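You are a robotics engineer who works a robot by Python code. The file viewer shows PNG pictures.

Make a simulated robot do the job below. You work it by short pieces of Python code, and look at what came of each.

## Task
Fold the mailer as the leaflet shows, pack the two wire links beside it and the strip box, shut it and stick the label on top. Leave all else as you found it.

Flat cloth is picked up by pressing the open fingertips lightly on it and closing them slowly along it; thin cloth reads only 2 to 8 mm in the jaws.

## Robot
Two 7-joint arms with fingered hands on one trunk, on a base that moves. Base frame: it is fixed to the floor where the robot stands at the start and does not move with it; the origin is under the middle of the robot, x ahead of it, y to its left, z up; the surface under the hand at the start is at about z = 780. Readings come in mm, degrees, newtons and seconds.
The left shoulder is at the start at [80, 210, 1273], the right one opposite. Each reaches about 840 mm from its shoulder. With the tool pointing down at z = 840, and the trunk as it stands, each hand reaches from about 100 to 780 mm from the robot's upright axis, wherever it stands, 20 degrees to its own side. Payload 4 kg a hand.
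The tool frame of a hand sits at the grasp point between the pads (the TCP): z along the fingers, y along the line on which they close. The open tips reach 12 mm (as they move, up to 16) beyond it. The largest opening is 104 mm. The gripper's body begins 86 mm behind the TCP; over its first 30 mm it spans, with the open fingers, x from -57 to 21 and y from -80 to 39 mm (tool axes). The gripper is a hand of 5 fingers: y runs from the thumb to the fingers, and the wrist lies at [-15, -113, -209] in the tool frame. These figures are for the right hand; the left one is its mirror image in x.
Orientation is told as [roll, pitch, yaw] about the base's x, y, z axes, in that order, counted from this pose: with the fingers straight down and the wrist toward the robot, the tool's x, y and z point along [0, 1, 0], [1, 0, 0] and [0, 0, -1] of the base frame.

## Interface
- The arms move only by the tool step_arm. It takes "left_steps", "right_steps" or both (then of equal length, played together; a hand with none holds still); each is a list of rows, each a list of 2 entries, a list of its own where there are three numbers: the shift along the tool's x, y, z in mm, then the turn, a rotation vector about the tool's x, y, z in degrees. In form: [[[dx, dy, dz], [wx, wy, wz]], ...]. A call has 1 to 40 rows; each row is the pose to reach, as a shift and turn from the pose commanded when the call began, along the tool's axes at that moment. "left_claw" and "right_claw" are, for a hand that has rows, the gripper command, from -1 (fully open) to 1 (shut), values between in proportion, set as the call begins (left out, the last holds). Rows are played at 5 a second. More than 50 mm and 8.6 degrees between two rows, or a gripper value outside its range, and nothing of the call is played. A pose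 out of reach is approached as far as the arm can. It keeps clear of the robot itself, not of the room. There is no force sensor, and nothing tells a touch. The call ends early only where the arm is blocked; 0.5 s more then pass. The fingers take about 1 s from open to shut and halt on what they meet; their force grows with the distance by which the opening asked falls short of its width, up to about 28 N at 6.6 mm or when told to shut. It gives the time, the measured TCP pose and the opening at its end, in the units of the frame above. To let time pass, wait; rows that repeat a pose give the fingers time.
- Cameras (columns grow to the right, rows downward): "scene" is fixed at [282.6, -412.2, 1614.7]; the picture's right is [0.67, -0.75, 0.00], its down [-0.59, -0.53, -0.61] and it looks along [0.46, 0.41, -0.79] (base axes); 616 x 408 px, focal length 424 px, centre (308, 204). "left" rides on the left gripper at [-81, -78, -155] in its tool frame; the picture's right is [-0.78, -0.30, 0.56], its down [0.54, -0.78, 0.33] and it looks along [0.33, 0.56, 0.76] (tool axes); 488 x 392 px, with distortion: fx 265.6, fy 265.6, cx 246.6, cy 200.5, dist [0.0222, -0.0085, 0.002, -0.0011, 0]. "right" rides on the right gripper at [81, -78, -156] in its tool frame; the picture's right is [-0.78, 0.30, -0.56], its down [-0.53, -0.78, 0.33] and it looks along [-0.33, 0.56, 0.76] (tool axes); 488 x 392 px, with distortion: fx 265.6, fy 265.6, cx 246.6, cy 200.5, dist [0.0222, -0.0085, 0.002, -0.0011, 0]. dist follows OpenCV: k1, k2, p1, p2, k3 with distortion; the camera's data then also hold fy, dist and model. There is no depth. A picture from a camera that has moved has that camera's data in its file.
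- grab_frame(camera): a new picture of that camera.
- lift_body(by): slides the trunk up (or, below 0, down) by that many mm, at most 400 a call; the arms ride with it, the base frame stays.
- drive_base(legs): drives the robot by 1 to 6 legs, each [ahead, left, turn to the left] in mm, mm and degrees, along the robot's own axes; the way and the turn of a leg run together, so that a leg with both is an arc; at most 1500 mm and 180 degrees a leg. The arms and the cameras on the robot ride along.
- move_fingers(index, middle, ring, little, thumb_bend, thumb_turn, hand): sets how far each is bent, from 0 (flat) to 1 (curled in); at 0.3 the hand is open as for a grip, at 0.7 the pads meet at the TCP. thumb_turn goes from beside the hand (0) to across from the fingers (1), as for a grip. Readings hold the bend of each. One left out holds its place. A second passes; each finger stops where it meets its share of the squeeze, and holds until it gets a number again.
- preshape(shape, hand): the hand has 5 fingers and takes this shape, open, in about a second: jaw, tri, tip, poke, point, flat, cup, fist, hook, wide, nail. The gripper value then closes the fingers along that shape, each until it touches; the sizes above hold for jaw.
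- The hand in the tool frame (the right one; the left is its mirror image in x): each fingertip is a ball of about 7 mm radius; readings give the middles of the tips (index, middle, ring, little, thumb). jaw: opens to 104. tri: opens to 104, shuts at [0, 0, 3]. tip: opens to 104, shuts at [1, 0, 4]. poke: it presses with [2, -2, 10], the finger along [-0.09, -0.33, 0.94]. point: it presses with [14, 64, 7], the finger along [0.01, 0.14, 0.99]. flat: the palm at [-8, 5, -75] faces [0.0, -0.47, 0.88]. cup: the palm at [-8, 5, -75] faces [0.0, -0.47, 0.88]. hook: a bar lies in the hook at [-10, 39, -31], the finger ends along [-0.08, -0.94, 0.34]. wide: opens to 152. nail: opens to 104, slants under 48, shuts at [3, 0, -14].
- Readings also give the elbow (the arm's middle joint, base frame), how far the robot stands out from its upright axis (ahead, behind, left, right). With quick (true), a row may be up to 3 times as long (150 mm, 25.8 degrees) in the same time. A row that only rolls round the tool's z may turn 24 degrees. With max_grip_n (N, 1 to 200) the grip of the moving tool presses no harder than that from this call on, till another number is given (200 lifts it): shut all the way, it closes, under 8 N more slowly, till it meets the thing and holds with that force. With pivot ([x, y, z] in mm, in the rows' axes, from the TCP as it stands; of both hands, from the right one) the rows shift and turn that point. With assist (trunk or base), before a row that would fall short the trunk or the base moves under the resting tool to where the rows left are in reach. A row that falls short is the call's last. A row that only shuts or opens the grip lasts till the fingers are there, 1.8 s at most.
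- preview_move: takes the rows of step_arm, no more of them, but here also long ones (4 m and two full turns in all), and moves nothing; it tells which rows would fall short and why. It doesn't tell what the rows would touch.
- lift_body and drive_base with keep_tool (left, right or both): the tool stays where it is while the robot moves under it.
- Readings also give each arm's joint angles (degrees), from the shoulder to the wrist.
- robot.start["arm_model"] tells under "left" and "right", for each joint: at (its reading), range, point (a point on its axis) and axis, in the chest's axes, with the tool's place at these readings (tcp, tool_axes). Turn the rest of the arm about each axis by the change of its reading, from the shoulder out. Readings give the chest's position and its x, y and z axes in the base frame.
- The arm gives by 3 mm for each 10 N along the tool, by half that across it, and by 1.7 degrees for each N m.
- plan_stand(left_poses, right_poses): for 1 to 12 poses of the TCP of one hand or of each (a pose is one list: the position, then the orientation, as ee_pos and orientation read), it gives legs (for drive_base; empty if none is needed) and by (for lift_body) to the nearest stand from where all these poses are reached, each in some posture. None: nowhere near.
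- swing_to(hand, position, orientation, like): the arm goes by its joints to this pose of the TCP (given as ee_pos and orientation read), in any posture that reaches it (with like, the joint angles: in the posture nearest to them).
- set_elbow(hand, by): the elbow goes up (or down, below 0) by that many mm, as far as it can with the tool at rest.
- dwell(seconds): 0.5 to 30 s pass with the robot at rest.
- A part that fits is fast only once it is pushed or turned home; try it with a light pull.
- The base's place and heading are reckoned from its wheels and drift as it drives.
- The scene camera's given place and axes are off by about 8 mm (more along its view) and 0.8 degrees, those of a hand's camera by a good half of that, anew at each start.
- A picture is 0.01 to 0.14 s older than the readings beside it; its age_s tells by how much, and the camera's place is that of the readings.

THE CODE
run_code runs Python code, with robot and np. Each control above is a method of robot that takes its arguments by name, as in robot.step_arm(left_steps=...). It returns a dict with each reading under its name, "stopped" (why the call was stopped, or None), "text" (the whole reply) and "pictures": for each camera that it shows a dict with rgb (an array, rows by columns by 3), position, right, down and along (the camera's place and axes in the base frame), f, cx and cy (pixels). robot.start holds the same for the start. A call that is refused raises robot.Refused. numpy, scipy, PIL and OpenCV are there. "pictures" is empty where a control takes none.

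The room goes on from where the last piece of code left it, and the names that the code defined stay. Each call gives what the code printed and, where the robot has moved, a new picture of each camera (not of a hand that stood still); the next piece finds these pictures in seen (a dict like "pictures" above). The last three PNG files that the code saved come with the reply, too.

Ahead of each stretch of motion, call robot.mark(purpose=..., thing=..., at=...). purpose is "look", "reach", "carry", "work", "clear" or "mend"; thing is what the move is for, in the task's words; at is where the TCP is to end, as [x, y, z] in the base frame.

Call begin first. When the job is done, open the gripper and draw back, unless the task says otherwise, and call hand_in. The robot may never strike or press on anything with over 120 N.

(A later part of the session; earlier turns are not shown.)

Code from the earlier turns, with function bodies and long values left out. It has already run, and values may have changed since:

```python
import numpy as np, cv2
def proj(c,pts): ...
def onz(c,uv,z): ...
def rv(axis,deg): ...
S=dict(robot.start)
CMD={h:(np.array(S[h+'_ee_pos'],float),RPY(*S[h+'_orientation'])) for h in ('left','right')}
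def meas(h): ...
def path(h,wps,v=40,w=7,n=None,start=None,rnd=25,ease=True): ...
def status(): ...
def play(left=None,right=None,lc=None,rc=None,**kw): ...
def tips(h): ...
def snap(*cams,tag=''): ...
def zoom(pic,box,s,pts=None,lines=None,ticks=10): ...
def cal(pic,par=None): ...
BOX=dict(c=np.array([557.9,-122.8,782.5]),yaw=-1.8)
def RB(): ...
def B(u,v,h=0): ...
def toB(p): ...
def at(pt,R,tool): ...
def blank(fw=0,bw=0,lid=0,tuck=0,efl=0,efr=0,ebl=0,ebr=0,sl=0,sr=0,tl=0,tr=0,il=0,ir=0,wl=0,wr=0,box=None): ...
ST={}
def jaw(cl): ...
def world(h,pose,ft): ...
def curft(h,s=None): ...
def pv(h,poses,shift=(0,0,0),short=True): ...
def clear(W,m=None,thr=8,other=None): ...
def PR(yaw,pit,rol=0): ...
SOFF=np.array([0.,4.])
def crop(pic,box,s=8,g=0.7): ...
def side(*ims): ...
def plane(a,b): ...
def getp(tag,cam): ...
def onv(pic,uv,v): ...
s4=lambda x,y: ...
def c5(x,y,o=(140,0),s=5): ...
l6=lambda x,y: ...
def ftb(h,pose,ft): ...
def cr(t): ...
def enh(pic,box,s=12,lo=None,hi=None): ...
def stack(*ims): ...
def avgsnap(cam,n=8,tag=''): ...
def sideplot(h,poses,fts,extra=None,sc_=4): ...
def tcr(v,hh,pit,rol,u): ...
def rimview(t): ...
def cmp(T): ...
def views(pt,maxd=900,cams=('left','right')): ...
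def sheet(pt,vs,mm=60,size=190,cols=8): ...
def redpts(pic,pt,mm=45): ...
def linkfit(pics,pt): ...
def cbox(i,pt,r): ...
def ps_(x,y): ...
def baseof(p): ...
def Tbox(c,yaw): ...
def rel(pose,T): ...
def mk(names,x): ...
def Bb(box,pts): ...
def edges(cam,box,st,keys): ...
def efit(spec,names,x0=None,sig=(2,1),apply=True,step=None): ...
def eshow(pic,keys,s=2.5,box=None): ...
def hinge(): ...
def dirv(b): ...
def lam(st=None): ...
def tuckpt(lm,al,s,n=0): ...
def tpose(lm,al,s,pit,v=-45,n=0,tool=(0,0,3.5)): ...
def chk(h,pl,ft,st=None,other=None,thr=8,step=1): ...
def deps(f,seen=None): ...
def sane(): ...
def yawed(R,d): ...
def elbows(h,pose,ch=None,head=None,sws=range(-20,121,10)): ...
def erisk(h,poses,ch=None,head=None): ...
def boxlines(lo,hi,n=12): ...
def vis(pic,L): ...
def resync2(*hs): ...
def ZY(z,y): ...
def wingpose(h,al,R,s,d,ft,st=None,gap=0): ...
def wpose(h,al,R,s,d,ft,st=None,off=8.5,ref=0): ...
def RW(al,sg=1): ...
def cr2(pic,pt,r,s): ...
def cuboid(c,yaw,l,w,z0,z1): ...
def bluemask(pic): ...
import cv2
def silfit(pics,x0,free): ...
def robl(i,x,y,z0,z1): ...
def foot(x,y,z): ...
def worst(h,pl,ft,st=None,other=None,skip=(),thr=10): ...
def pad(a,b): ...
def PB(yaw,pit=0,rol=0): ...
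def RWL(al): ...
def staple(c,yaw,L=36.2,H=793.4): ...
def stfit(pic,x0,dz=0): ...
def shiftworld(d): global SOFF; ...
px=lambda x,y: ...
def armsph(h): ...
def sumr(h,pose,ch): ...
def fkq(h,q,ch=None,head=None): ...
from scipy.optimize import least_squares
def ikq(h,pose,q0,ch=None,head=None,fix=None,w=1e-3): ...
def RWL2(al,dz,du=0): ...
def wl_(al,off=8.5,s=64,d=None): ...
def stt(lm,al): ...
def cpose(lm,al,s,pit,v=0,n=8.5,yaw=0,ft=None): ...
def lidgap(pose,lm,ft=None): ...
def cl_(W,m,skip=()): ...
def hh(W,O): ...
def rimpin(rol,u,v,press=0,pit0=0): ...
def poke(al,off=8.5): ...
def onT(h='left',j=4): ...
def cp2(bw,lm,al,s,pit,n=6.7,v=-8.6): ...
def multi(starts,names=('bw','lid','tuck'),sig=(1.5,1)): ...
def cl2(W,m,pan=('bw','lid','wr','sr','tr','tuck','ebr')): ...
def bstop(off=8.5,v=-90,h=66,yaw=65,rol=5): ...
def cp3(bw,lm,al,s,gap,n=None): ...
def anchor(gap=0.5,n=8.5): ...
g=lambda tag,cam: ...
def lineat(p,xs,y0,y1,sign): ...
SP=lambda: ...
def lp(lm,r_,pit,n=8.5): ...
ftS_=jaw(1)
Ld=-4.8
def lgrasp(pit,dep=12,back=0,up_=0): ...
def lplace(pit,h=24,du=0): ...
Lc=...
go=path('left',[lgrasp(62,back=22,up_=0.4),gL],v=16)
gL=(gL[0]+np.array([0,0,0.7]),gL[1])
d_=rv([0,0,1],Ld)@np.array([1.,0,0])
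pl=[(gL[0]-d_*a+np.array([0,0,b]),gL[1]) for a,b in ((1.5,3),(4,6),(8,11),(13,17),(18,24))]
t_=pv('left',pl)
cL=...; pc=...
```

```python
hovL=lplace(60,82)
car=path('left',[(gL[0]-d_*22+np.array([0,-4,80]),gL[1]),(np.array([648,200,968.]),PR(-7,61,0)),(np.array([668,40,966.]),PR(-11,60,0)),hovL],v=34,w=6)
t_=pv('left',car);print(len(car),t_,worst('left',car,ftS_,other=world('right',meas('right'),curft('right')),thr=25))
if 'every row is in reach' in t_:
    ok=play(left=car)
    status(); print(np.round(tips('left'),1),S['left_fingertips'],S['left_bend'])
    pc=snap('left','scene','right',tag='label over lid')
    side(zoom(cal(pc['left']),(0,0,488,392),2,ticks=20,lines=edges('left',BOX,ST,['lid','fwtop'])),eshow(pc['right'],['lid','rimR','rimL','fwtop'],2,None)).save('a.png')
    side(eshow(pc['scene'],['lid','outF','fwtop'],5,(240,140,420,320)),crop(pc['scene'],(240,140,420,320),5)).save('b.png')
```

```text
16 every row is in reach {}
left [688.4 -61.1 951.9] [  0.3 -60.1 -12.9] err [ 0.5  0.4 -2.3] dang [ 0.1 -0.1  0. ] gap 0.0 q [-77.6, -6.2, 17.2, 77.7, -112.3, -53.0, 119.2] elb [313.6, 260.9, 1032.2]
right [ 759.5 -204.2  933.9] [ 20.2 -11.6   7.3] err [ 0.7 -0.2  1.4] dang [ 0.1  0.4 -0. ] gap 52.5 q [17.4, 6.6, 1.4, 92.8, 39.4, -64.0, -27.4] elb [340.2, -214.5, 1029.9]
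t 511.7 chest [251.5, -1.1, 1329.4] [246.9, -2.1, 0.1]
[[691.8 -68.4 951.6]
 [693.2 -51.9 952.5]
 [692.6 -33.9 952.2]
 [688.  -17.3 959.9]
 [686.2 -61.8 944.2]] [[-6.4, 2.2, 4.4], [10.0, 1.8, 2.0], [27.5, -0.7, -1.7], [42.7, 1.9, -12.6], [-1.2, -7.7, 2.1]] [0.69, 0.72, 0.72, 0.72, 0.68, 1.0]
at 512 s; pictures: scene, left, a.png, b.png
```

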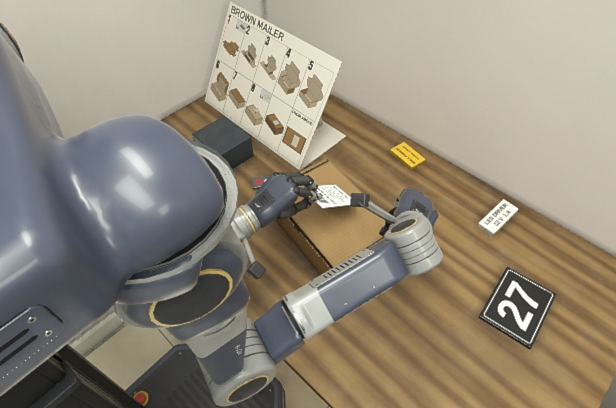

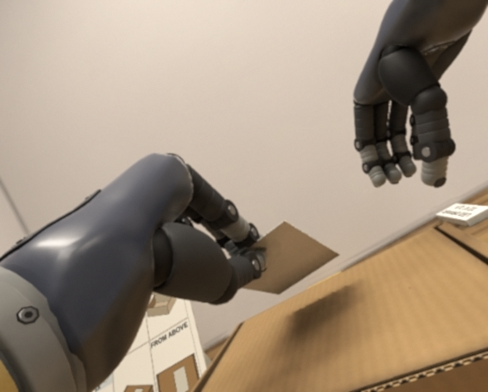

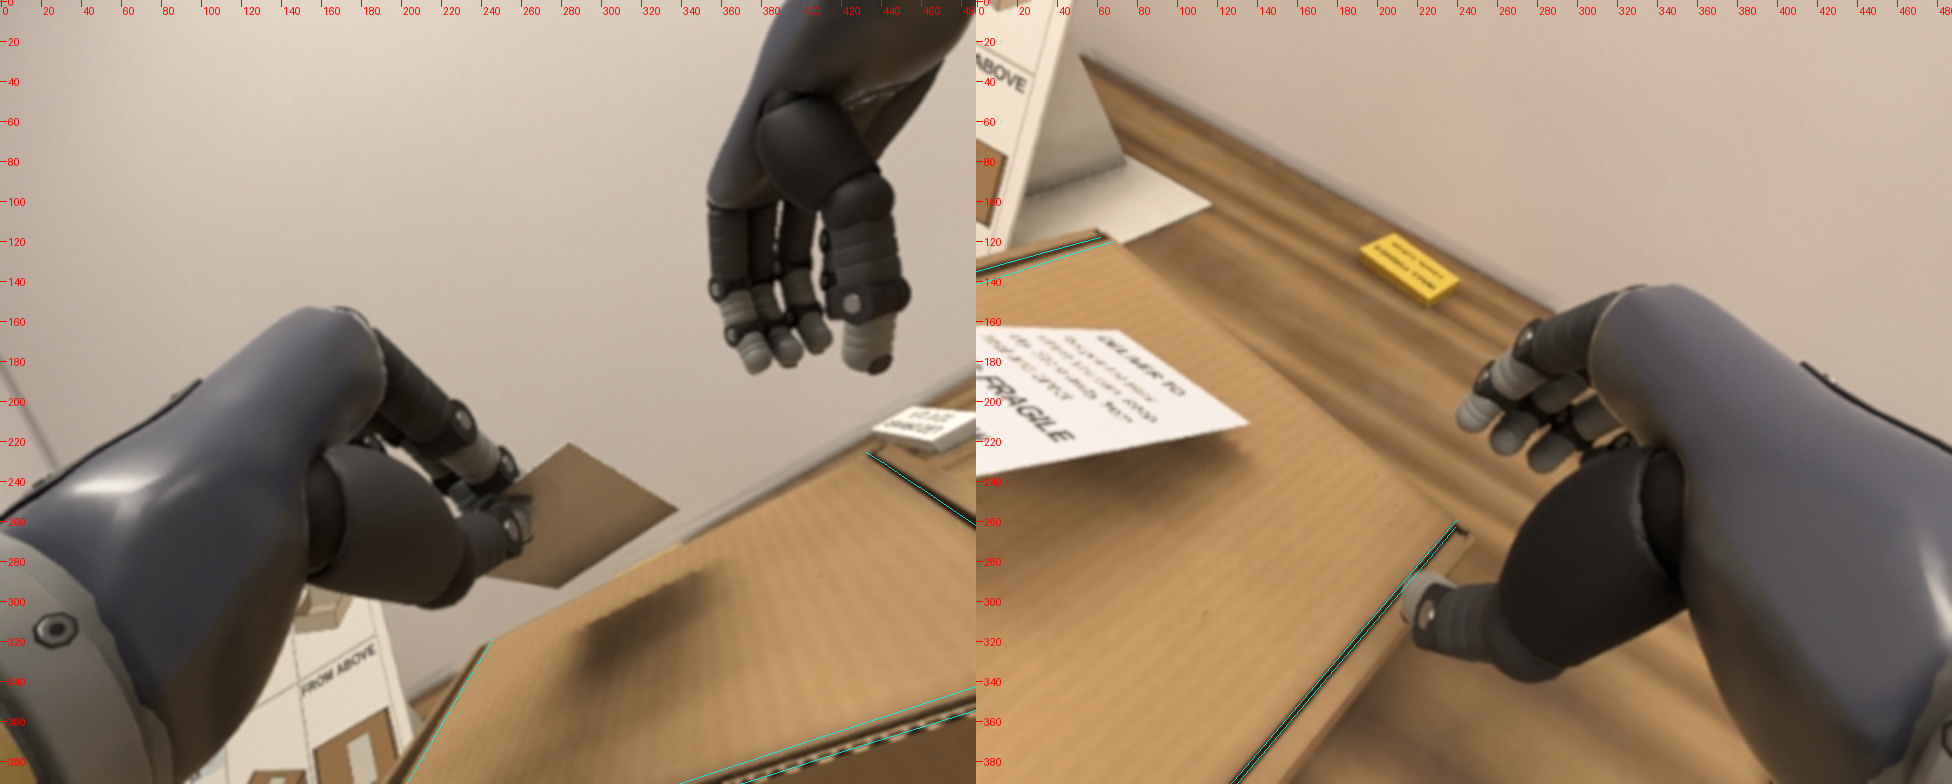

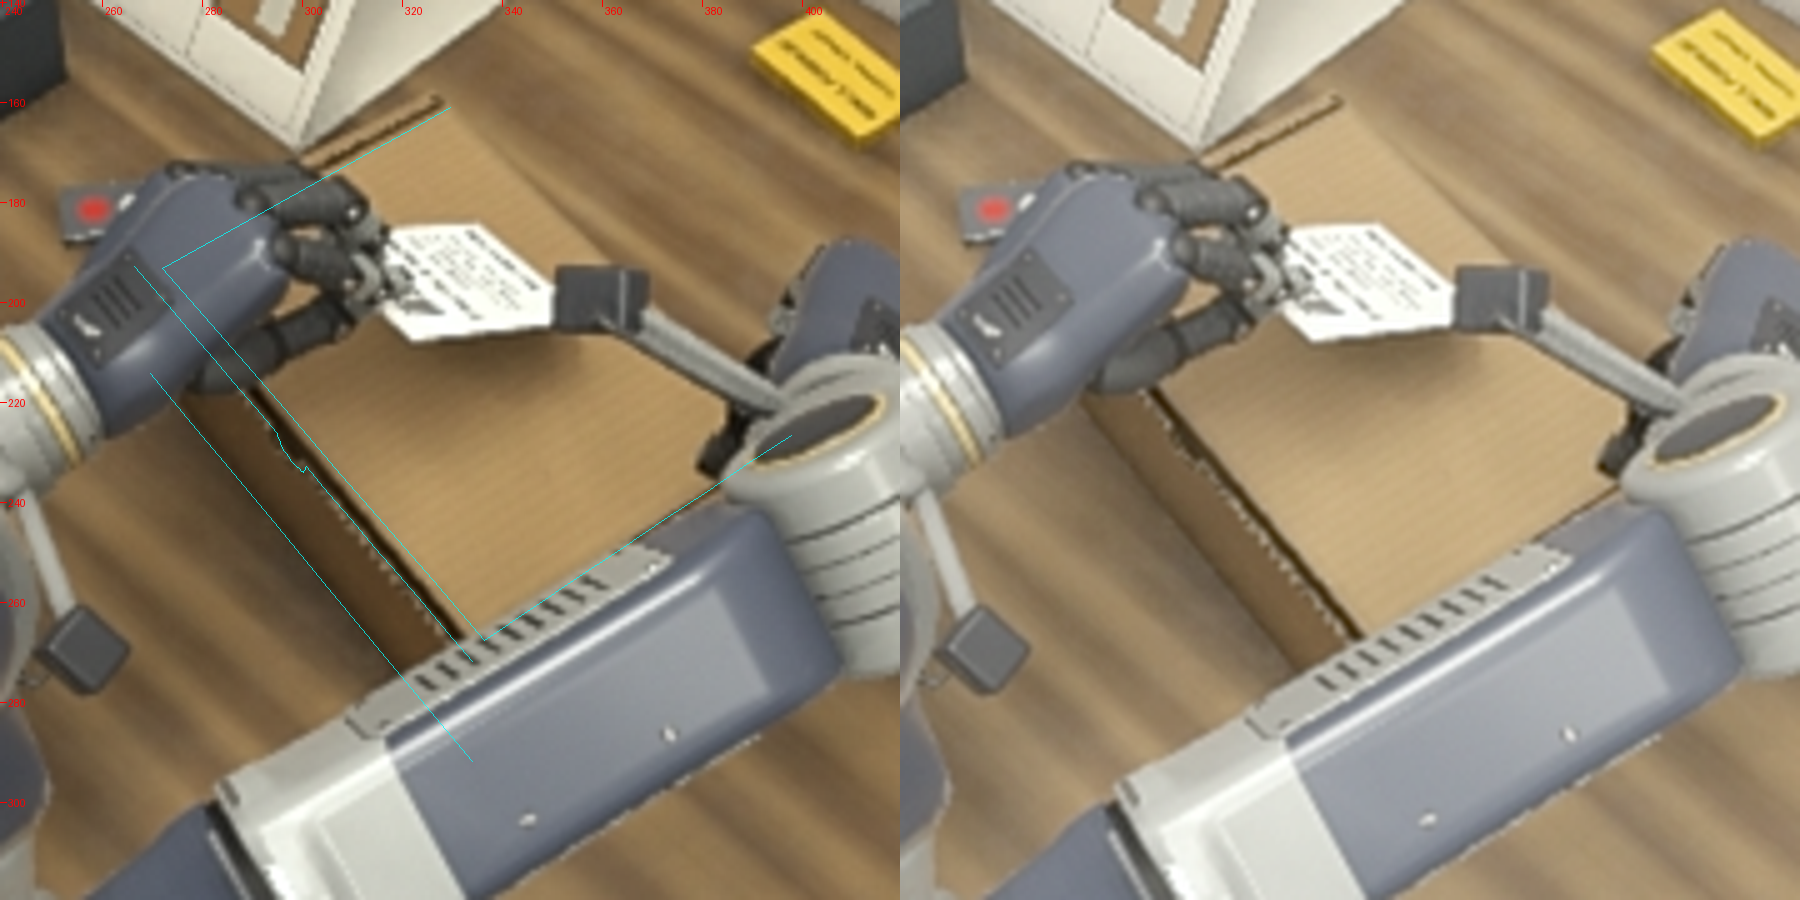

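```python
def subc(p,uv):
    G=cv2.cvtColor(p['rgb'],cv2.COLOR_RGB2GRAY);x=np.array([[uv]],np.float32)
    cv2.cornerSubPix(G,x,(4,4),(-1,-1),(3,40,0.01));return x[0,0].astype(float)
LC=dict(FL=(-57.65,38.85,0),FR=(-57.65,-38.85,0),BR=(57.65,-38.85,0),BL=(57.65,38.85,0))
def labpts(x): return {k_:B(*x[:3])+RB()@rv([0,0,1],x[3])@rv([0,1,0],x[4])@rv([1,0,0],x[5])@np.array(v) for k_,v in LC.items()}
def labfit(obs,x0,free=range(6)):
    obs=[(cal(p),k_,subc(p,uv)) for p,k_,uv in obs];free=list(free);x0=np.array(x0,float)
    def f(y):
        x=x0.copy();x[free]=y;P=labpts(x)
        return np.concatenate([proj(c,P[k_]+(np.r_[SOFF,0] if c['cam']=='scene' else 0))-uv for c,k_,uv in obs])
    r_=least_squares(f,x0[free]);x=x0.copy();x[free]=r_.x
    print('centre',np.round(x[:3],1),'yaw,tilt,roll',np.round(x[3:],1),'res',np.round(r_.fun,1));return x
x=labfit([(pc['left'],'FR',(284.5,220.5)),(pc['left'],'BR',(339,254)),(pc['left'],'BL',(278,293.5)),(pc['right'],'BL',(71,164.5)),(pc['right'],'BR',(136,211))],[0,0,145,0,30,0])
P=labpts(x);print({k_:np.round(toB(v),1).tolist() for k_,v in P.items()})
Rlab=RB()@rv([0,0,1],x[3])@rv([0,1,0],x[4])@rv([1,0,0],x[5])
print('tips in label frame',np.round((tips('left')-B(*x[:3]))@Rlab,1))
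print(np.round(toB(meas('left')[0]),1))
efit([(pc['right'],['lid','rimR','rimL']),(pc['left'],['lid','fwtop']),(pc['scene'],['lid','fwtop','outF'])],['x','y','yaw','bw','lid'],sig=(1.5,1),apply=False)
```

```text
centre [ -7.5   2.4 142.5] yaw,tilt,roll [-0.2 30.4 -5.3] res [-0.2  0.1  0.6 -0.3 -0.8  0.5 -0.2 -0.2  0.7  0.3]
{'FL': [-58.9, 41.2, 168.6], 'FR': [-55.5, -36.1, 174.7], 'BR': [43.9, -36.4, 116.4], 'BL': [40.5, 41.0, 110.2]}
tips in label frame [[-41.5 -10.4   5.5]
 [-44.    5.9   6.6]
 [-47.7  23.6   5.7]
 [-58.7  38.4   9.6]
 [-43.8  -4.3  -3.9]]
[-45.   -1.  169.4]
[732.9 -68.  782.5] -12.8 {'bw': np.float64(88.9), 'lid': np.float64(93.3)} score 376.0
at 512 s; pictures: none, as the robot has not moved
```

```python
BOX['c']=np.array([732.7,-69.0,782.5]);BOX['yaw']=-12.7
pin0=B(*x[:3])-np.array([0.2,1.0,0])+Rlab@np.array([-43.6,-2.4,0]);print(np.round(toB(pin0),1))
pc0,Rc0=CMD['left']
def lab_at(u,h): return (pc0+B(u,-2.4,h)-pin0,Rc0)
far=np.array([60.5,88.8]);Lr=101.2
def arcp(t,dh=0): return lab_at(far[0]-Lr*np.cos(np.radians(t)),far[1]+Lr*np.sin(np.radians(t))+dh)
LL=path('left',[arcp(30.4,8)],v=12)+[arcp(30.4,3),arcp(28),arcp(24),arcp(19.5),arcp(15),arcp(11.5),arcp(9.3)]
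ftP=jaw(0.9)
def rpress(u,v,dh,yaw=22):
    hl=90-(89-u)*np.sin(np.radians(2))+0.5
    return at(B(u,v,hl+7+dh),PB(yaw,-1,0),(-8,5,4))
hovR=rpress(46,0,22)
RR=path('right',[(B(52,-60,140),PB(21,4,8)),hovR],n=len(LL))
t1=pv('left',LL);t2=pv('right',RR);print(len(LL),t1,t2)
ftl=curft('left')
print(worst('left',LL,ftl,thr=10),worst('right',RR+[rpress(46,0,0)],ftP,other=[world('left',p,ftl) for p in LL],thr=25,skip=('lid','bw')),erisk('right',RR[::3]))
print(hh(world('right',rpress(46,0,0),ftP),world('left',LL[-1],jaw(0.4))))
```

```text
[-45.   -0.9 164.7]
10 every row is in reach every row is in reach
{'thumb-fw': (6.0, 9)} {'thumb-other.middle': (29.0, 10), 'thumb-other.index': (34.0, 10)} (122, 'cabinet', 20, [330.0, -293.0, 1041.0])
(19, 'thumb-index')
at 512 s; pictures: scene
```

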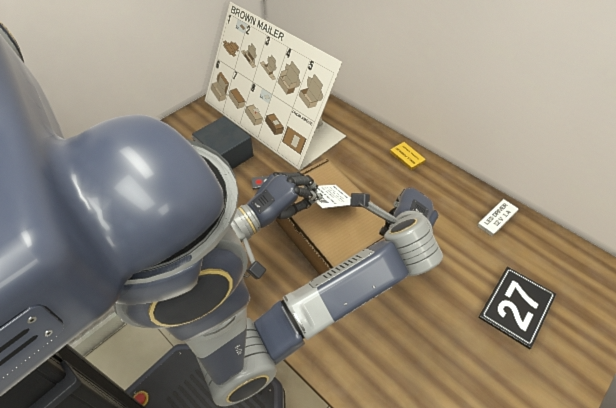

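```python
robot.mark(purpose='carry',thing='label',at=np.round(LL[-1][0],1).tolist())
ok=play(left=LL,right=RR,rc=0.9)
status(); print(ftb('left',meas('left'),curft('left')),ftb('right',meas('right'),curft('right')),S['left_fingertips'])
pc=snap('left','scene','right',tag='label laid')
tgt=labpts([3.5,0,96.5,0,9,0]);Lt=np.array([tgt[k_] for k_ in('FL','FR','BR','BL','FL')])
side(zoom(cal(pc['left']),(160,120,488,392),3,ticks=20,lines=[Lt]),zoom(cal(pc['right']),(100,120,428,392),3,ticks=20,lines=[Lt])).save('a.png')
```

```text
left [693.3 -65.2 895.2] [  0.2 -60.1 -12.8] err [ 0.3 -1.   0.6] dang [ 0.1 -0.1  0. ] gap 0.0 q [-76.4, -1.0, 18.7, 61.6, -122.6, -56.5, 132.4] elb [317.2, 234.7, 1031.0]
right [771.4 -72.8 905.3] [-0.1  1.   9.5] err [-0.  -0.8  0.7] dang [-0.1 -0.   0.2] gap 5.1 q [-5.7, 16.0, -14.8, 86.4, -3.2, -66.5, 12.1] elb [392.8, -208.7, 1037.2]
t 514.2 chest [250.9, -0.2, 1330.2] [246.9, -2.1, 0.1]
[[-34.4 -11.3 112.4]
 [-35.7   5.  113.3]
 [-41.1  22.5 113. ]
 [-49.3  37.7 120.7]
 [-41.4  -4.4 103.8]] [[ 45.8  14.2 118.1]
 [ 52.   -1.8 119.1]
 [ 57.  -16.6 122.3]
 [ 65.6 -29.6 134.2]
 [ 28.3   0.2 121. ]] [[-6.4, 2.2, 4.4], [10.0, 2.3, 2.8], [27.5, -0.7, -1.7], [42.7, 1.9, -12.6], [0.5, -8.8, 2.6]]
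at 514 s; pictures: scene, right, left, a.png
```

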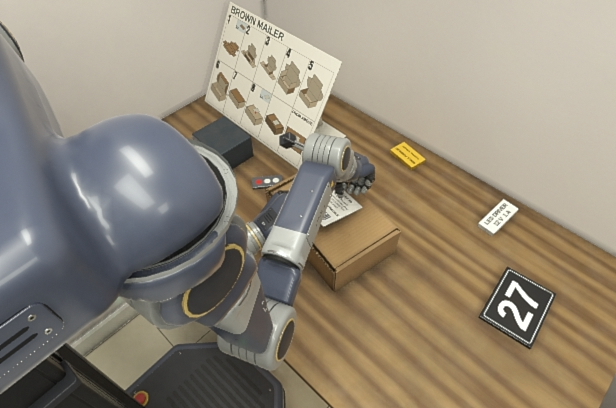

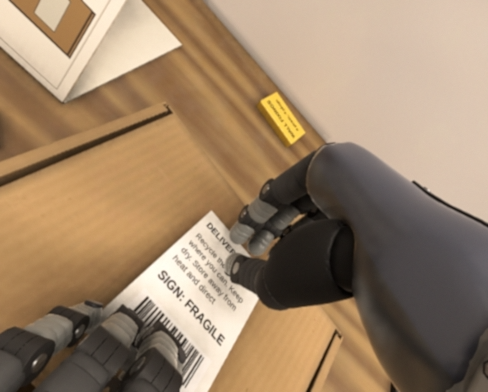

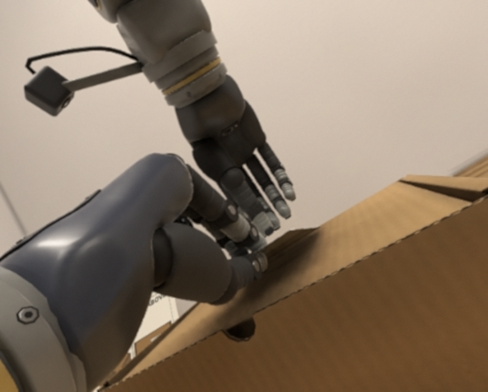

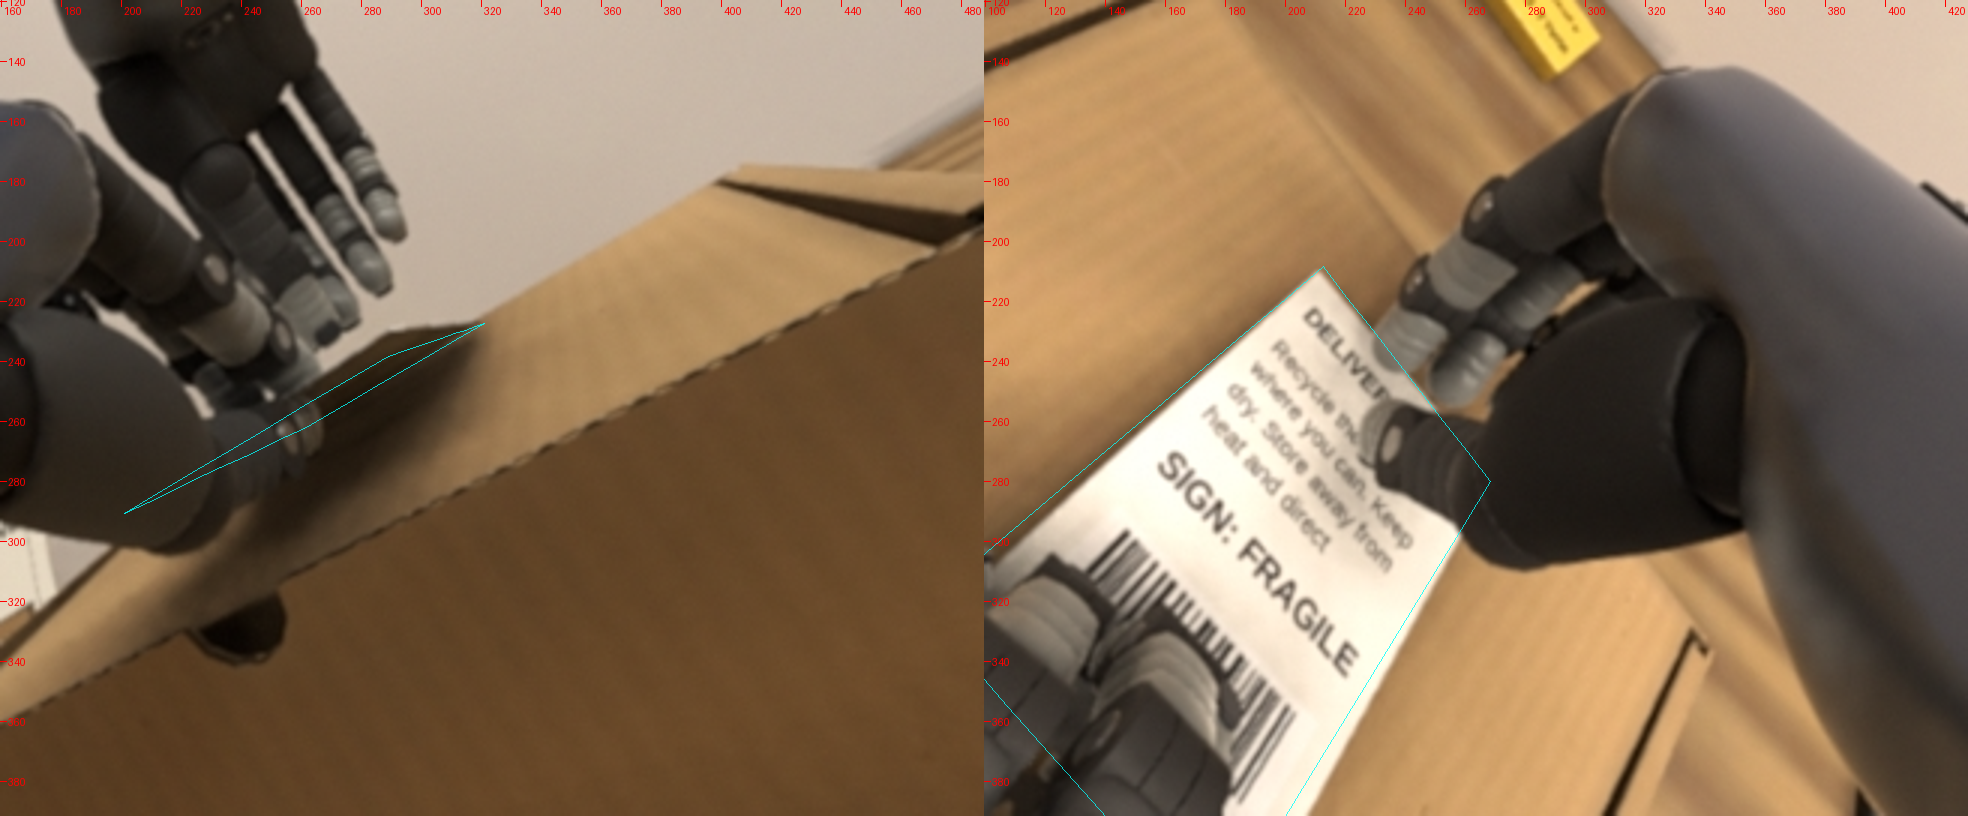

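```python
ftP=curft('right')
def hlid(u): return 90-(89-u)*np.sin(np.radians(2.2))
def rpress(u,v,dh,yaw=22,pit=-9,ft=None):
    ft=ftP if ft is None else ft
    return at(B(u,v,hlid(u)+0.4+7+dh),PB(yaw,pit,0),(ft[0]+ft[1])/2)
p1=rpress(49,6,2.0-2.8)
RR=path('right',[rpress(49,6,5),p1],v=8)
ok=False
t2=pv('right',RR);print(len(RR),t2)
if 'every row is in reach' in t2:
    robot.mark(purpose='work',thing='label',at=np.round(p1[0],1).tolist())
    ok=play(right=RR)
    status(); print(ftb('right',meas('right'),curft('right')),S['right_fingertips'])
    pc=snap('left','right',tag='label pinned')
    side(zoom(cal(pc['left']),(160,120,488,392),3,ticks=20),zoom(cal(pc['right']),(100,120,428,392),3,ticks=20,lines=[Lt])).save('a.png')
```

```text
4 every row is in reach
left [692.9 -64.2 893. ] [  0.4 -60.  -12.9] err [-0.1 -0.  -1.6] dang [ 0.2 -0.   0.1] gap 0.0 q [-76.4, -1.0, 18.8, 61.5, -122.7, -56.5, 132.5] elb [315.2, 231.3, 1029.0]
right [773.2 -72.3 886.4] [0.3 8.8 9.4] err [1.1 0.6 3.3] dang [ 0.3 -0.1  0.1] gap 5.2 q [-6.2, 21.6, -14.3, 78.3, 0.0, -71.4, 11.5] elb [420.2, -203.5, 1043.8]
t 515.4 chest [250.6, -0.7, 1330.3] [246.9, -2.1, 0.1]
[[ 46.8  14.8  97.9]
 [ 53.1  -1.2  98.9]
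 [ 58.5 -15.8 102. ]
 [ 68.5 -28.3 113.2]
 [ 29.8   1.  103.6]] [[6.0, 10.3, 4.5], [-11.2, 10.0, 3.5], [-26.8, 9.0, 0.4], [-42.1, 11.8, -11.5], [-0.4, -11.2, 2.0]]
at 515 s; pictures: scene, right, a.png
```

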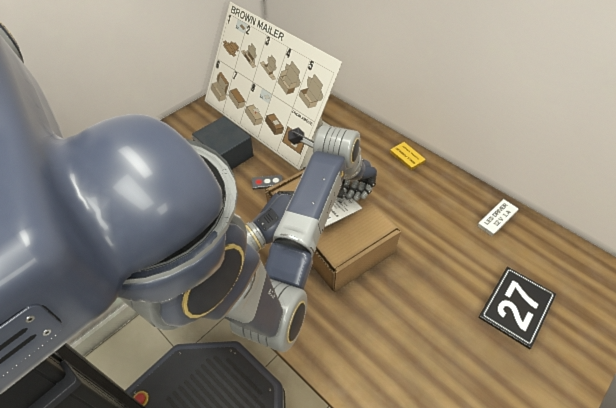

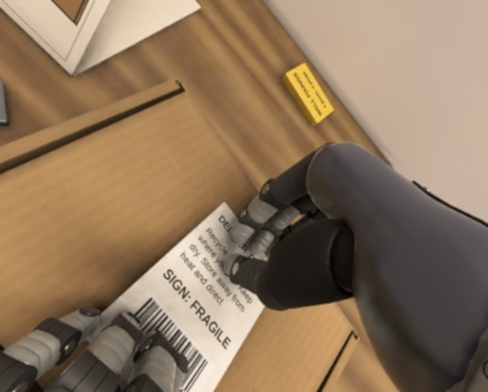

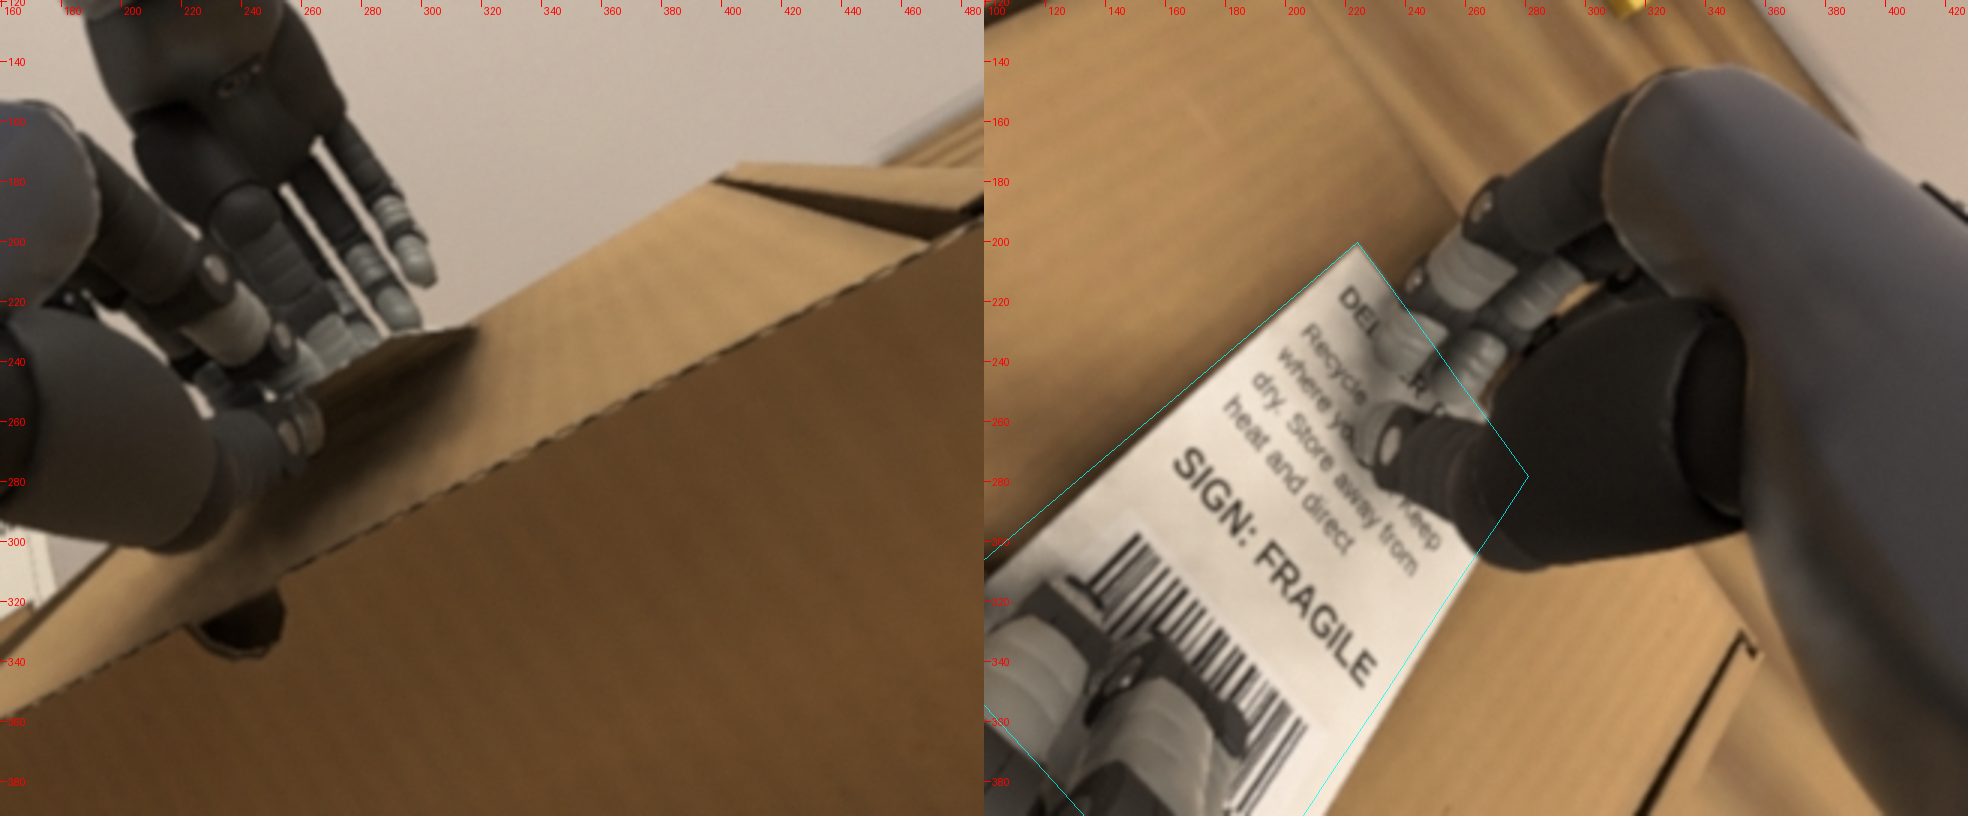

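```python
pL0,RL0=CMD['left'];du_=RB()@np.array([1.,0,0])
LL=[(pL0-du_*a+np.array([0,0,b]),RL0) for a,b in ((0,1.5),(0,2),(4,2),(11,2),(19,2),(27,3),(34,6))]
RR=path('right',[(p1[0]-np.array([0,0,1.8]),p1[1])],n=len(LL))
t1=pv('left',LL);print(t1,worst('left',LL,jaw(0.72),thr=6))
if 'every row is in reach' in t1:
    robot.mark(purpose='clear',thing='label',at=np.round(LL[-1][0],1).tolist())
    ok=play(left=LL,right=RR,lc=0.72)
    status(); print(ftb('left',meas('left'),curft('left')),ftb('right',meas('right'),curft('right')))
    pc=snap('left','right','scene',tag='label released')
    tgt=labpts([3.5,0,87,0,-2.2,0]);Lt=np.array([tgt[k_] for k_ in('FL','FR','BR','BL','FL')])
    side(zoom(cal(pc['left']),(160,120,488,392),3,ticks=20),zoom(cal(pc['right']),(60,120,388,392),3,ticks=20,lines=[Lt])).save('a.png')
```

```text
every row is in reach {'thumb-fw': (5.0, 0), 'thumb-lid': (6.0, 0)}
left [658.6 -56.1 901.8] [  0.3 -60.  -12.9] err [-1.3  0.6  1.2] dang [ 0.1 -0.   0. ] gap 15.8 q [-79.2, -6.2, 13.1, 67.5, -115.1, -62.0, 127.6] elb [313.4, 258.8, 1034.3]
right [773.3 -73.3 883.7] [0.3 8.8 9.3] err [ 1.2 -0.4  2.4] dang [ 0.3 -0.1 -0. ] gap 5.6 q [-6.2, 21.3, -14.3, 78.0, -0.1, -70.9, 11.5] elb [421.7, -204.2, 1043.6]
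t 517.3 chest [250.8, -0.7, 1330.2] [246.9, -2.1, 0.1]
[[-64.6 -10.4 130.1]
 [-65.5   7.4 129.6]
 [-67.8  22.6 132.8]
 [-76.7  38.9 139.9]
 [-80.6  -3.6 104.4]] [[ 45.5  13.9  96. ]
 [ 53.4  -2.1  96.2]
 [ 58.8 -16.8  99.3]
 [ 68.8 -29.3 110.5]
 [ 30.7   1.1 100. ]]
at 517 s; pictures: scene, right, left, a.png
```

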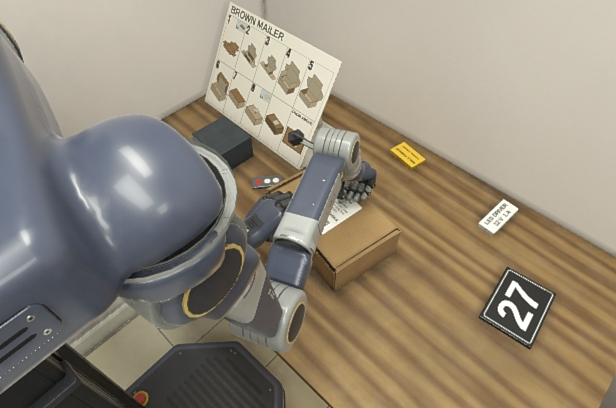

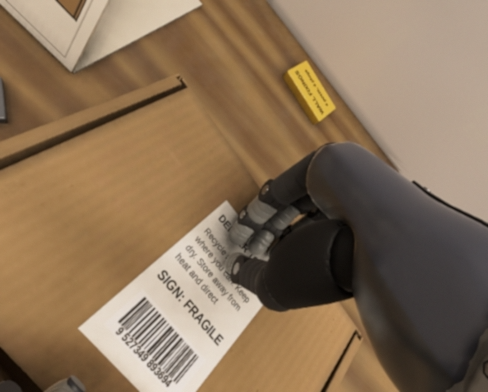

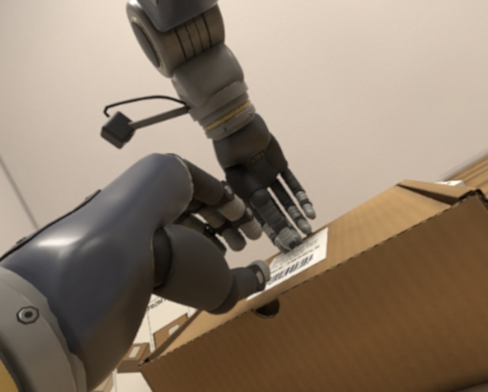

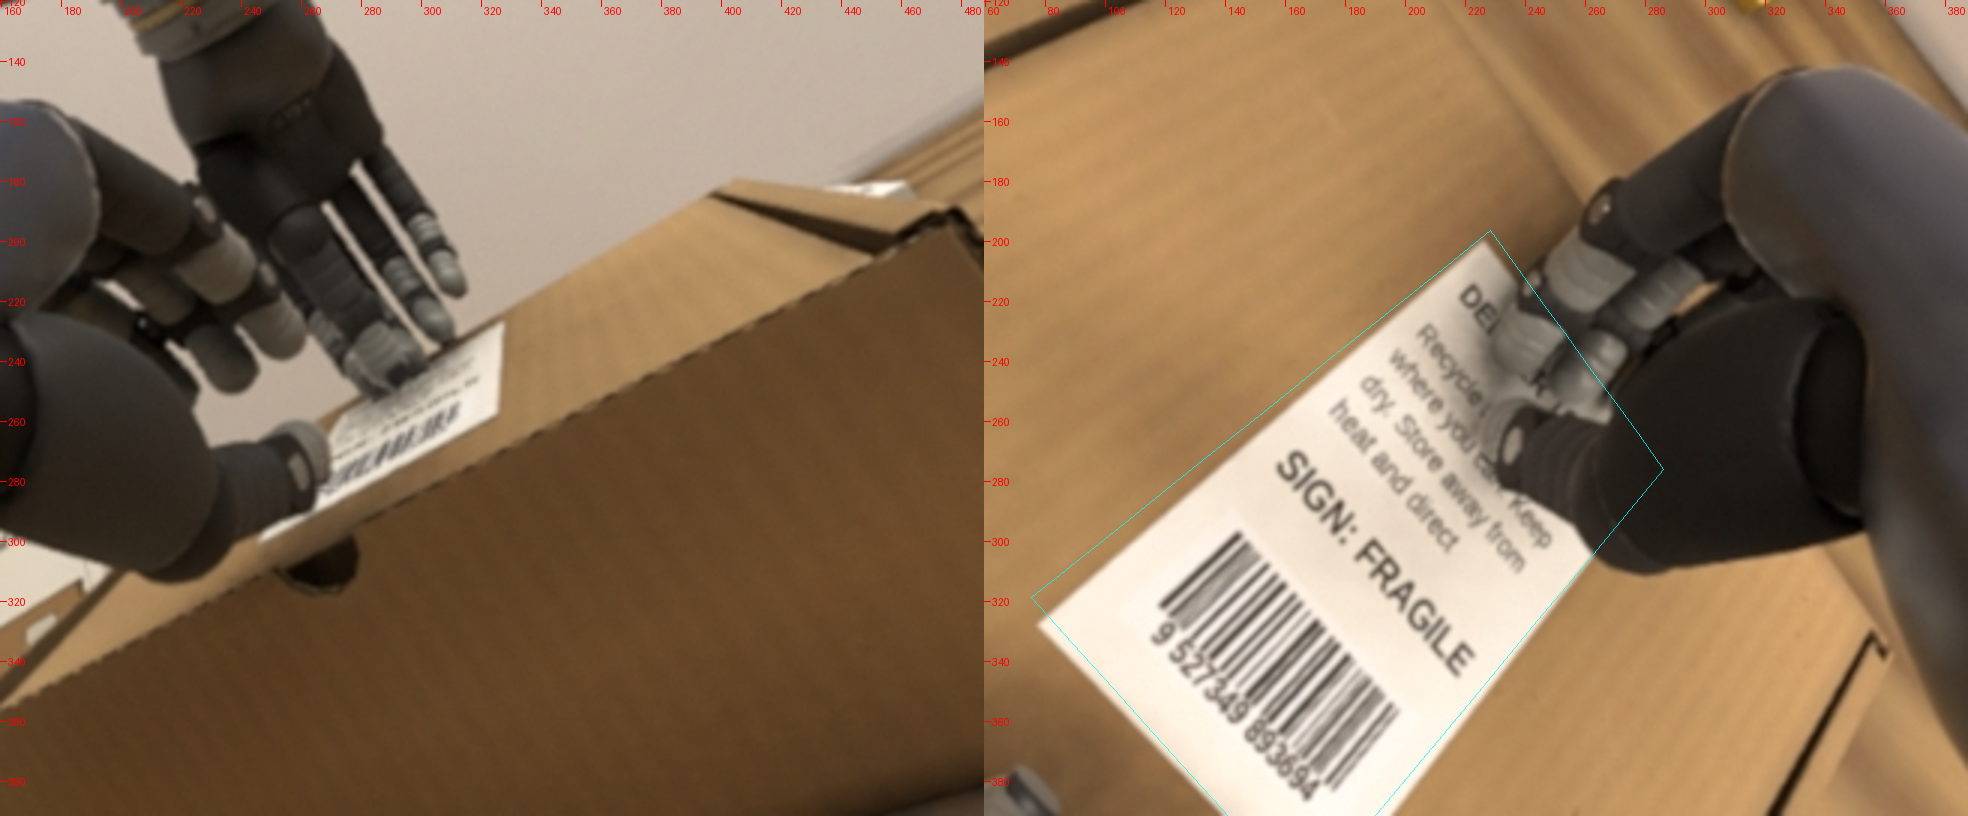

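```python
ftH=jaw(0.15)
def lhold(dh,u=-64,v=80,pit=47): return at(B(u,v,hlid(u)+7+dh),PB(0,pit,0),(ftH[0]+ftH[1])/2*[-1,1,1])
print(ftb('left',lhold(0),ftH),clear(world('left',lhold(0),ftH),blank(**ST),10))
LL=path('left',[lhold(52,u=-68,v=35,pit=54),lhold(45,u=-68,v=76,pit=48),lhold(10),lhold(-3.5)],v=20,rnd=12)
fts=[jaw(0.72),jaw(0.5),jaw(0.3)]+[ftH]*20
ftP=curft('right')
cen=rpress(4,0,-5,pit=-3)
RR=path('right',[rpress(47,5,7),rpress(8,0,8,pit=-3),rpress(4,0,2,pit=-3),cen],v=12,rnd=6)
n=max(len(LL),len(RR));RR=path('right',[rpress(47,5,7),rpress(8,0,8,pit=-3),rpress(4,0,2,pit=-3),cen],n=n,rnd=6,v=12);LL=path('left',[lhold(52,u=-68,v=35,pit=54),lhold(45,u=-68,v=76,pit=48),lhold(10),lhold(-3.5)],v=20,rnd=12,n=n)
print(n,pv('left',LL),pv('right',RR),worst('left',LL,fts,thr=8))
print([hh(world('right',a,ftP),world('left',b,f_)) for a,b,f_ in zip(RR,LL,fts)])
OH=world('left',lhold(0),ftH)
for u_,v_ in ((-40,16),(-40,-18),(47,-18),(47,18)):
    print(u_,v_,hh(world('right',rpress(u_,v_,0,pit=-3),ftP),OH),erisk('right',[rpress(u_,v_,0,pit=-3)]))
```

```text
[[ -64.2   71.5   91.3]
 [ -63.8   88.5   91. ]
 [ -66.1  104.9   94.4]
 [ -77.1  119.9  104.6]
 [-105.3   77.5   48.7]] index-lid -0, index-tuck 9, middle-lid -1, middle-tuck 9, ring-lid 3, ring-tuck 9, little-tl 7, little-il 7, thumb-fw 7
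8 every row is in reach every row is in reach {'index-lid': (-4.0, 7), 'middle-lid': (-4.0, 7), 'ring-lid': (-1.0, 7), 'little-tl': (4.0, 7), 'little-il': (4.0, 7), 'thumb-fw': (7.0, 1), 'ring-tuck': (7.0, 7), 'index-tuck': (8.0, 7), 'middle-tuck': (8.0, 7)}
[(64, 'thumb-index'), (63, 'thumb-index'), (60, 'thumb-index'), (63, 'thumb-index'), (68, 'cam-palm'), (71, 'thumb-index'), (71, 'thumb-index'), (72, 'thumb-index')]
-40 16 (38, 'index-index') (149, 'cabinet', 10, [349.0, -245.0, 1033.0])
-40 -18 (69, 'index-index') (130, 'cabinet', 10, [327.0, -255.0, 1033.0])
47 -18 (111, 'cam-palm') (188, 'cabinet', 10, [391.0, -233.0, 1038.0])
47 18 (87, 'thumb-index') (208, 'cabinet', 10, [409.0, -221.0, 1041.0])
at 517 s; pictures: scene
```

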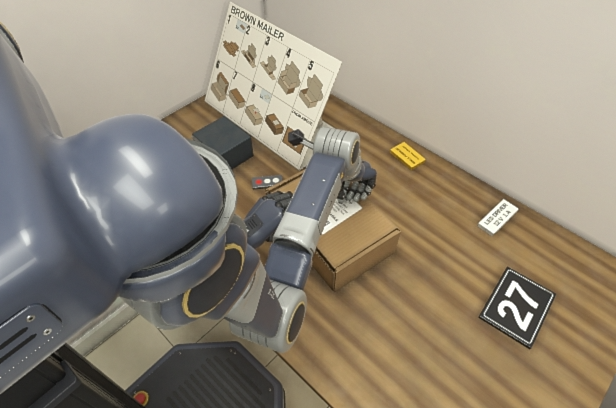

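```python
LL=path('left',[lhold(52,u=-68,v=32,pit=54),lhold(45,u=-68,v=70,pit=48),lhold(10,v=73),lhold(-3.5,v=73)],v=20,rnd=12,n=n)
t1=pv('left',LL);print(t1)
if 'every row is in reach' in t1:
    robot.mark(purpose='work',thing='label',at=np.round(cen[0],1).tolist())
    ok=play(left=LL,right=RR,lc=0.15,max_grip_n=200)
    status(); print(ftb('left',meas('left'),curft('left')),ftb('right',meas('right'),curft('right')))
    pc=snap('left','right','scene',tag='label centre')
    side(zoom(cal(pc['left']),(160,120,488,392),3,ticks=20),zoom(cal(pc['right']),(60,120,388,392),3,ticks=20,lines=[Lt])).save('a.png')
```

```text
every row is in reach
left [663.5  19.9 853.2] [ -0.3 -47.3 -12.5] err [-0.2  1.1  1.8] dang [-0.3 -0.2 -0. ] gap 44.6 q [-78.5, -17.3, 17.9, 75.1, -105.3, -49.6, 127.0] elb [301.1, 315.8, 1050.0]
right [728.5 -68.5 880.2] [0.3 2.9 9.3] err [1.3 0.6 4.3] dang [ 0.3 -0.1 -0. ] gap 5.7 q [-6.5, 9.0, -15.5, 90.0, -5.3, -65.3, 13.9] elb [356.4, -211.2, 1030.9]
t 519.3 chest [250.1, -0.2, 1330.2] [246.9, -2.1, 0.1]
[[ -63.9   65.4   91.3]
 [ -64.    82.4   89.5]
 [ -66.7   98.3   92.9]
 [ -74.   113.8  102.4]
 [-105.6   71.4   45.9]] [[  1.2   8.9  93.3]
 [  9.1  -7.1  93.6]
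 [ 14.1 -21.9  96.7]
 [ 23.  -34.9 108.4]
 [-13.9  -4.   95.4]]
at 519 s; pictures: scene, right, left, a.png
```

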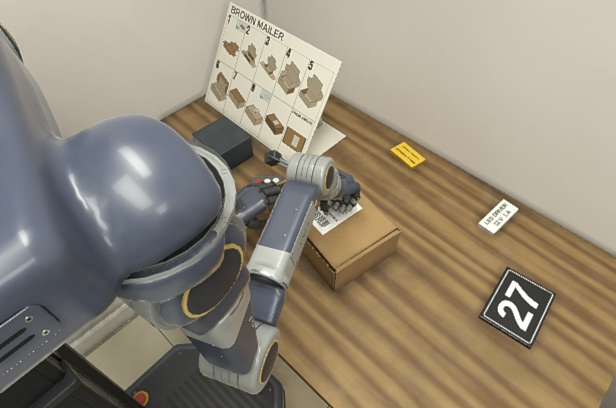

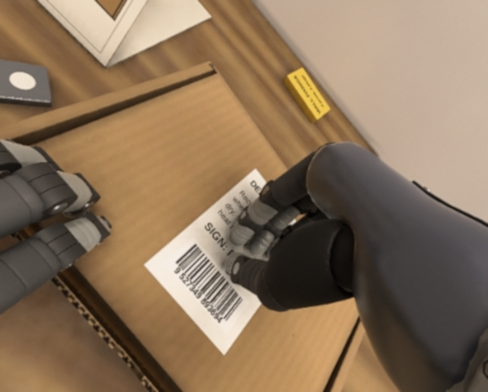

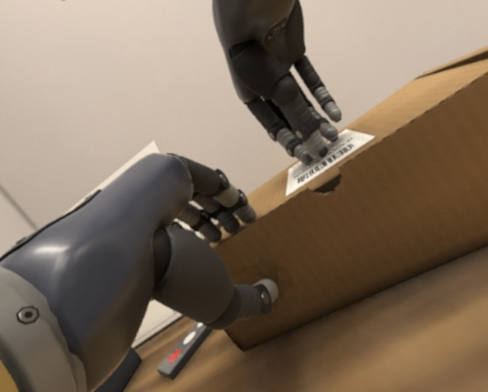

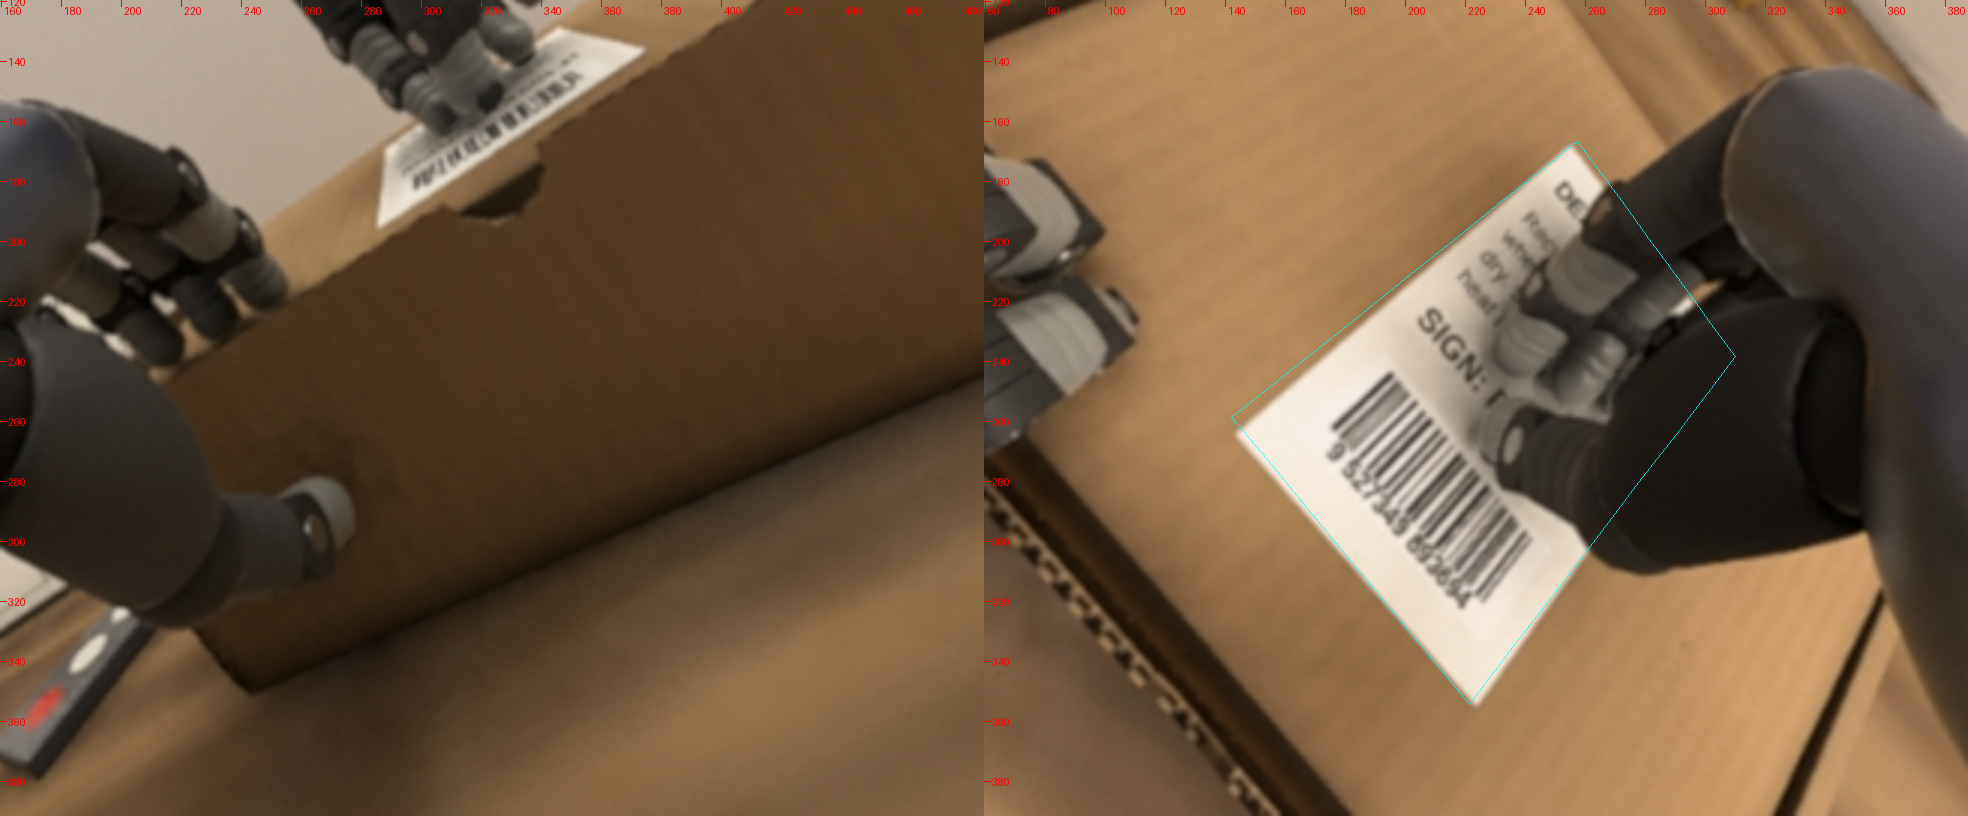

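```python
def hlid(u): return 90-(89-u)*np.sin(np.radians(2.6))
def labpos(p,pts):
    c=cal(p);return [np.round(toB(onz(c,subc(p,uv),782.5+hlid(u_)+0.3))[:2],1).tolist() for uv,u_ in pts]
print(labpos(pc['right'],[((144.5,264),-55),((223.5,354.5),-55),((255.5,168),60)]))
W1=[rpress(4-a,b,-3.6,pit=-3) for a,b in ((4,1.5),(9,3.5),(14,5.5))]
ok=play(right=W1)
status(); print(ftb('right',meas('right'),curft('right'))[[0,1,4]])
pc=snap('left','right',tag='wipe1')
cR=cal(pc['right']);gs=[proj(cR,B(u_,v_,hlid(u_))) for u_,v_ in ((-55.5,35),(-55,-40),(59.5,37.5))]
print(labpos(pc['right'],list(zip(gs,(-55,-55,60)))))
side(crop(g('label centre','left'),(260,110,400,210),5),crop(pc['left'],(260,110,400,210),5)).save('a.png')
```

```text
[[-55.3, 35.6], [-53.0, -40.7], [58.2, 39.4]]
left [663.7  19.5 853.3] [ -0.2 -47.3 -12.8] err [-0.   0.7  1.9] dang [-0.2 -0.3 -0.2] gap 45.8 q [-78.5, -17.3, 17.9, 75.2, -105.3, -49.5, 126.9] elb [301.1, 315.8, 1050.0]
right [716.  -61.4 881. ] [0.3 2.9 9.3] err [ 1.2 -0.8  5. ] dang [ 0.3 -0.1 -0. ] gap 5.8 q [-7.6, 7.3, -16.2, 91.8, -6.7, -65.7, 15.9] elb [349.6, -214.0, 1031.4]
t 520.4 chest [250.3, -0.6, 1330.1] [246.9, -2.2, 0.1]
[[-10.5  12.5  94.1]
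 [ -4.7  -3.   94.4]
 [-27.7   0.2  96.2]]
[[-55.2, 34.8], [-53.0, -41.9], [58.6, 38.1]]
at 520 s; pictures: scene, right, a.png
```

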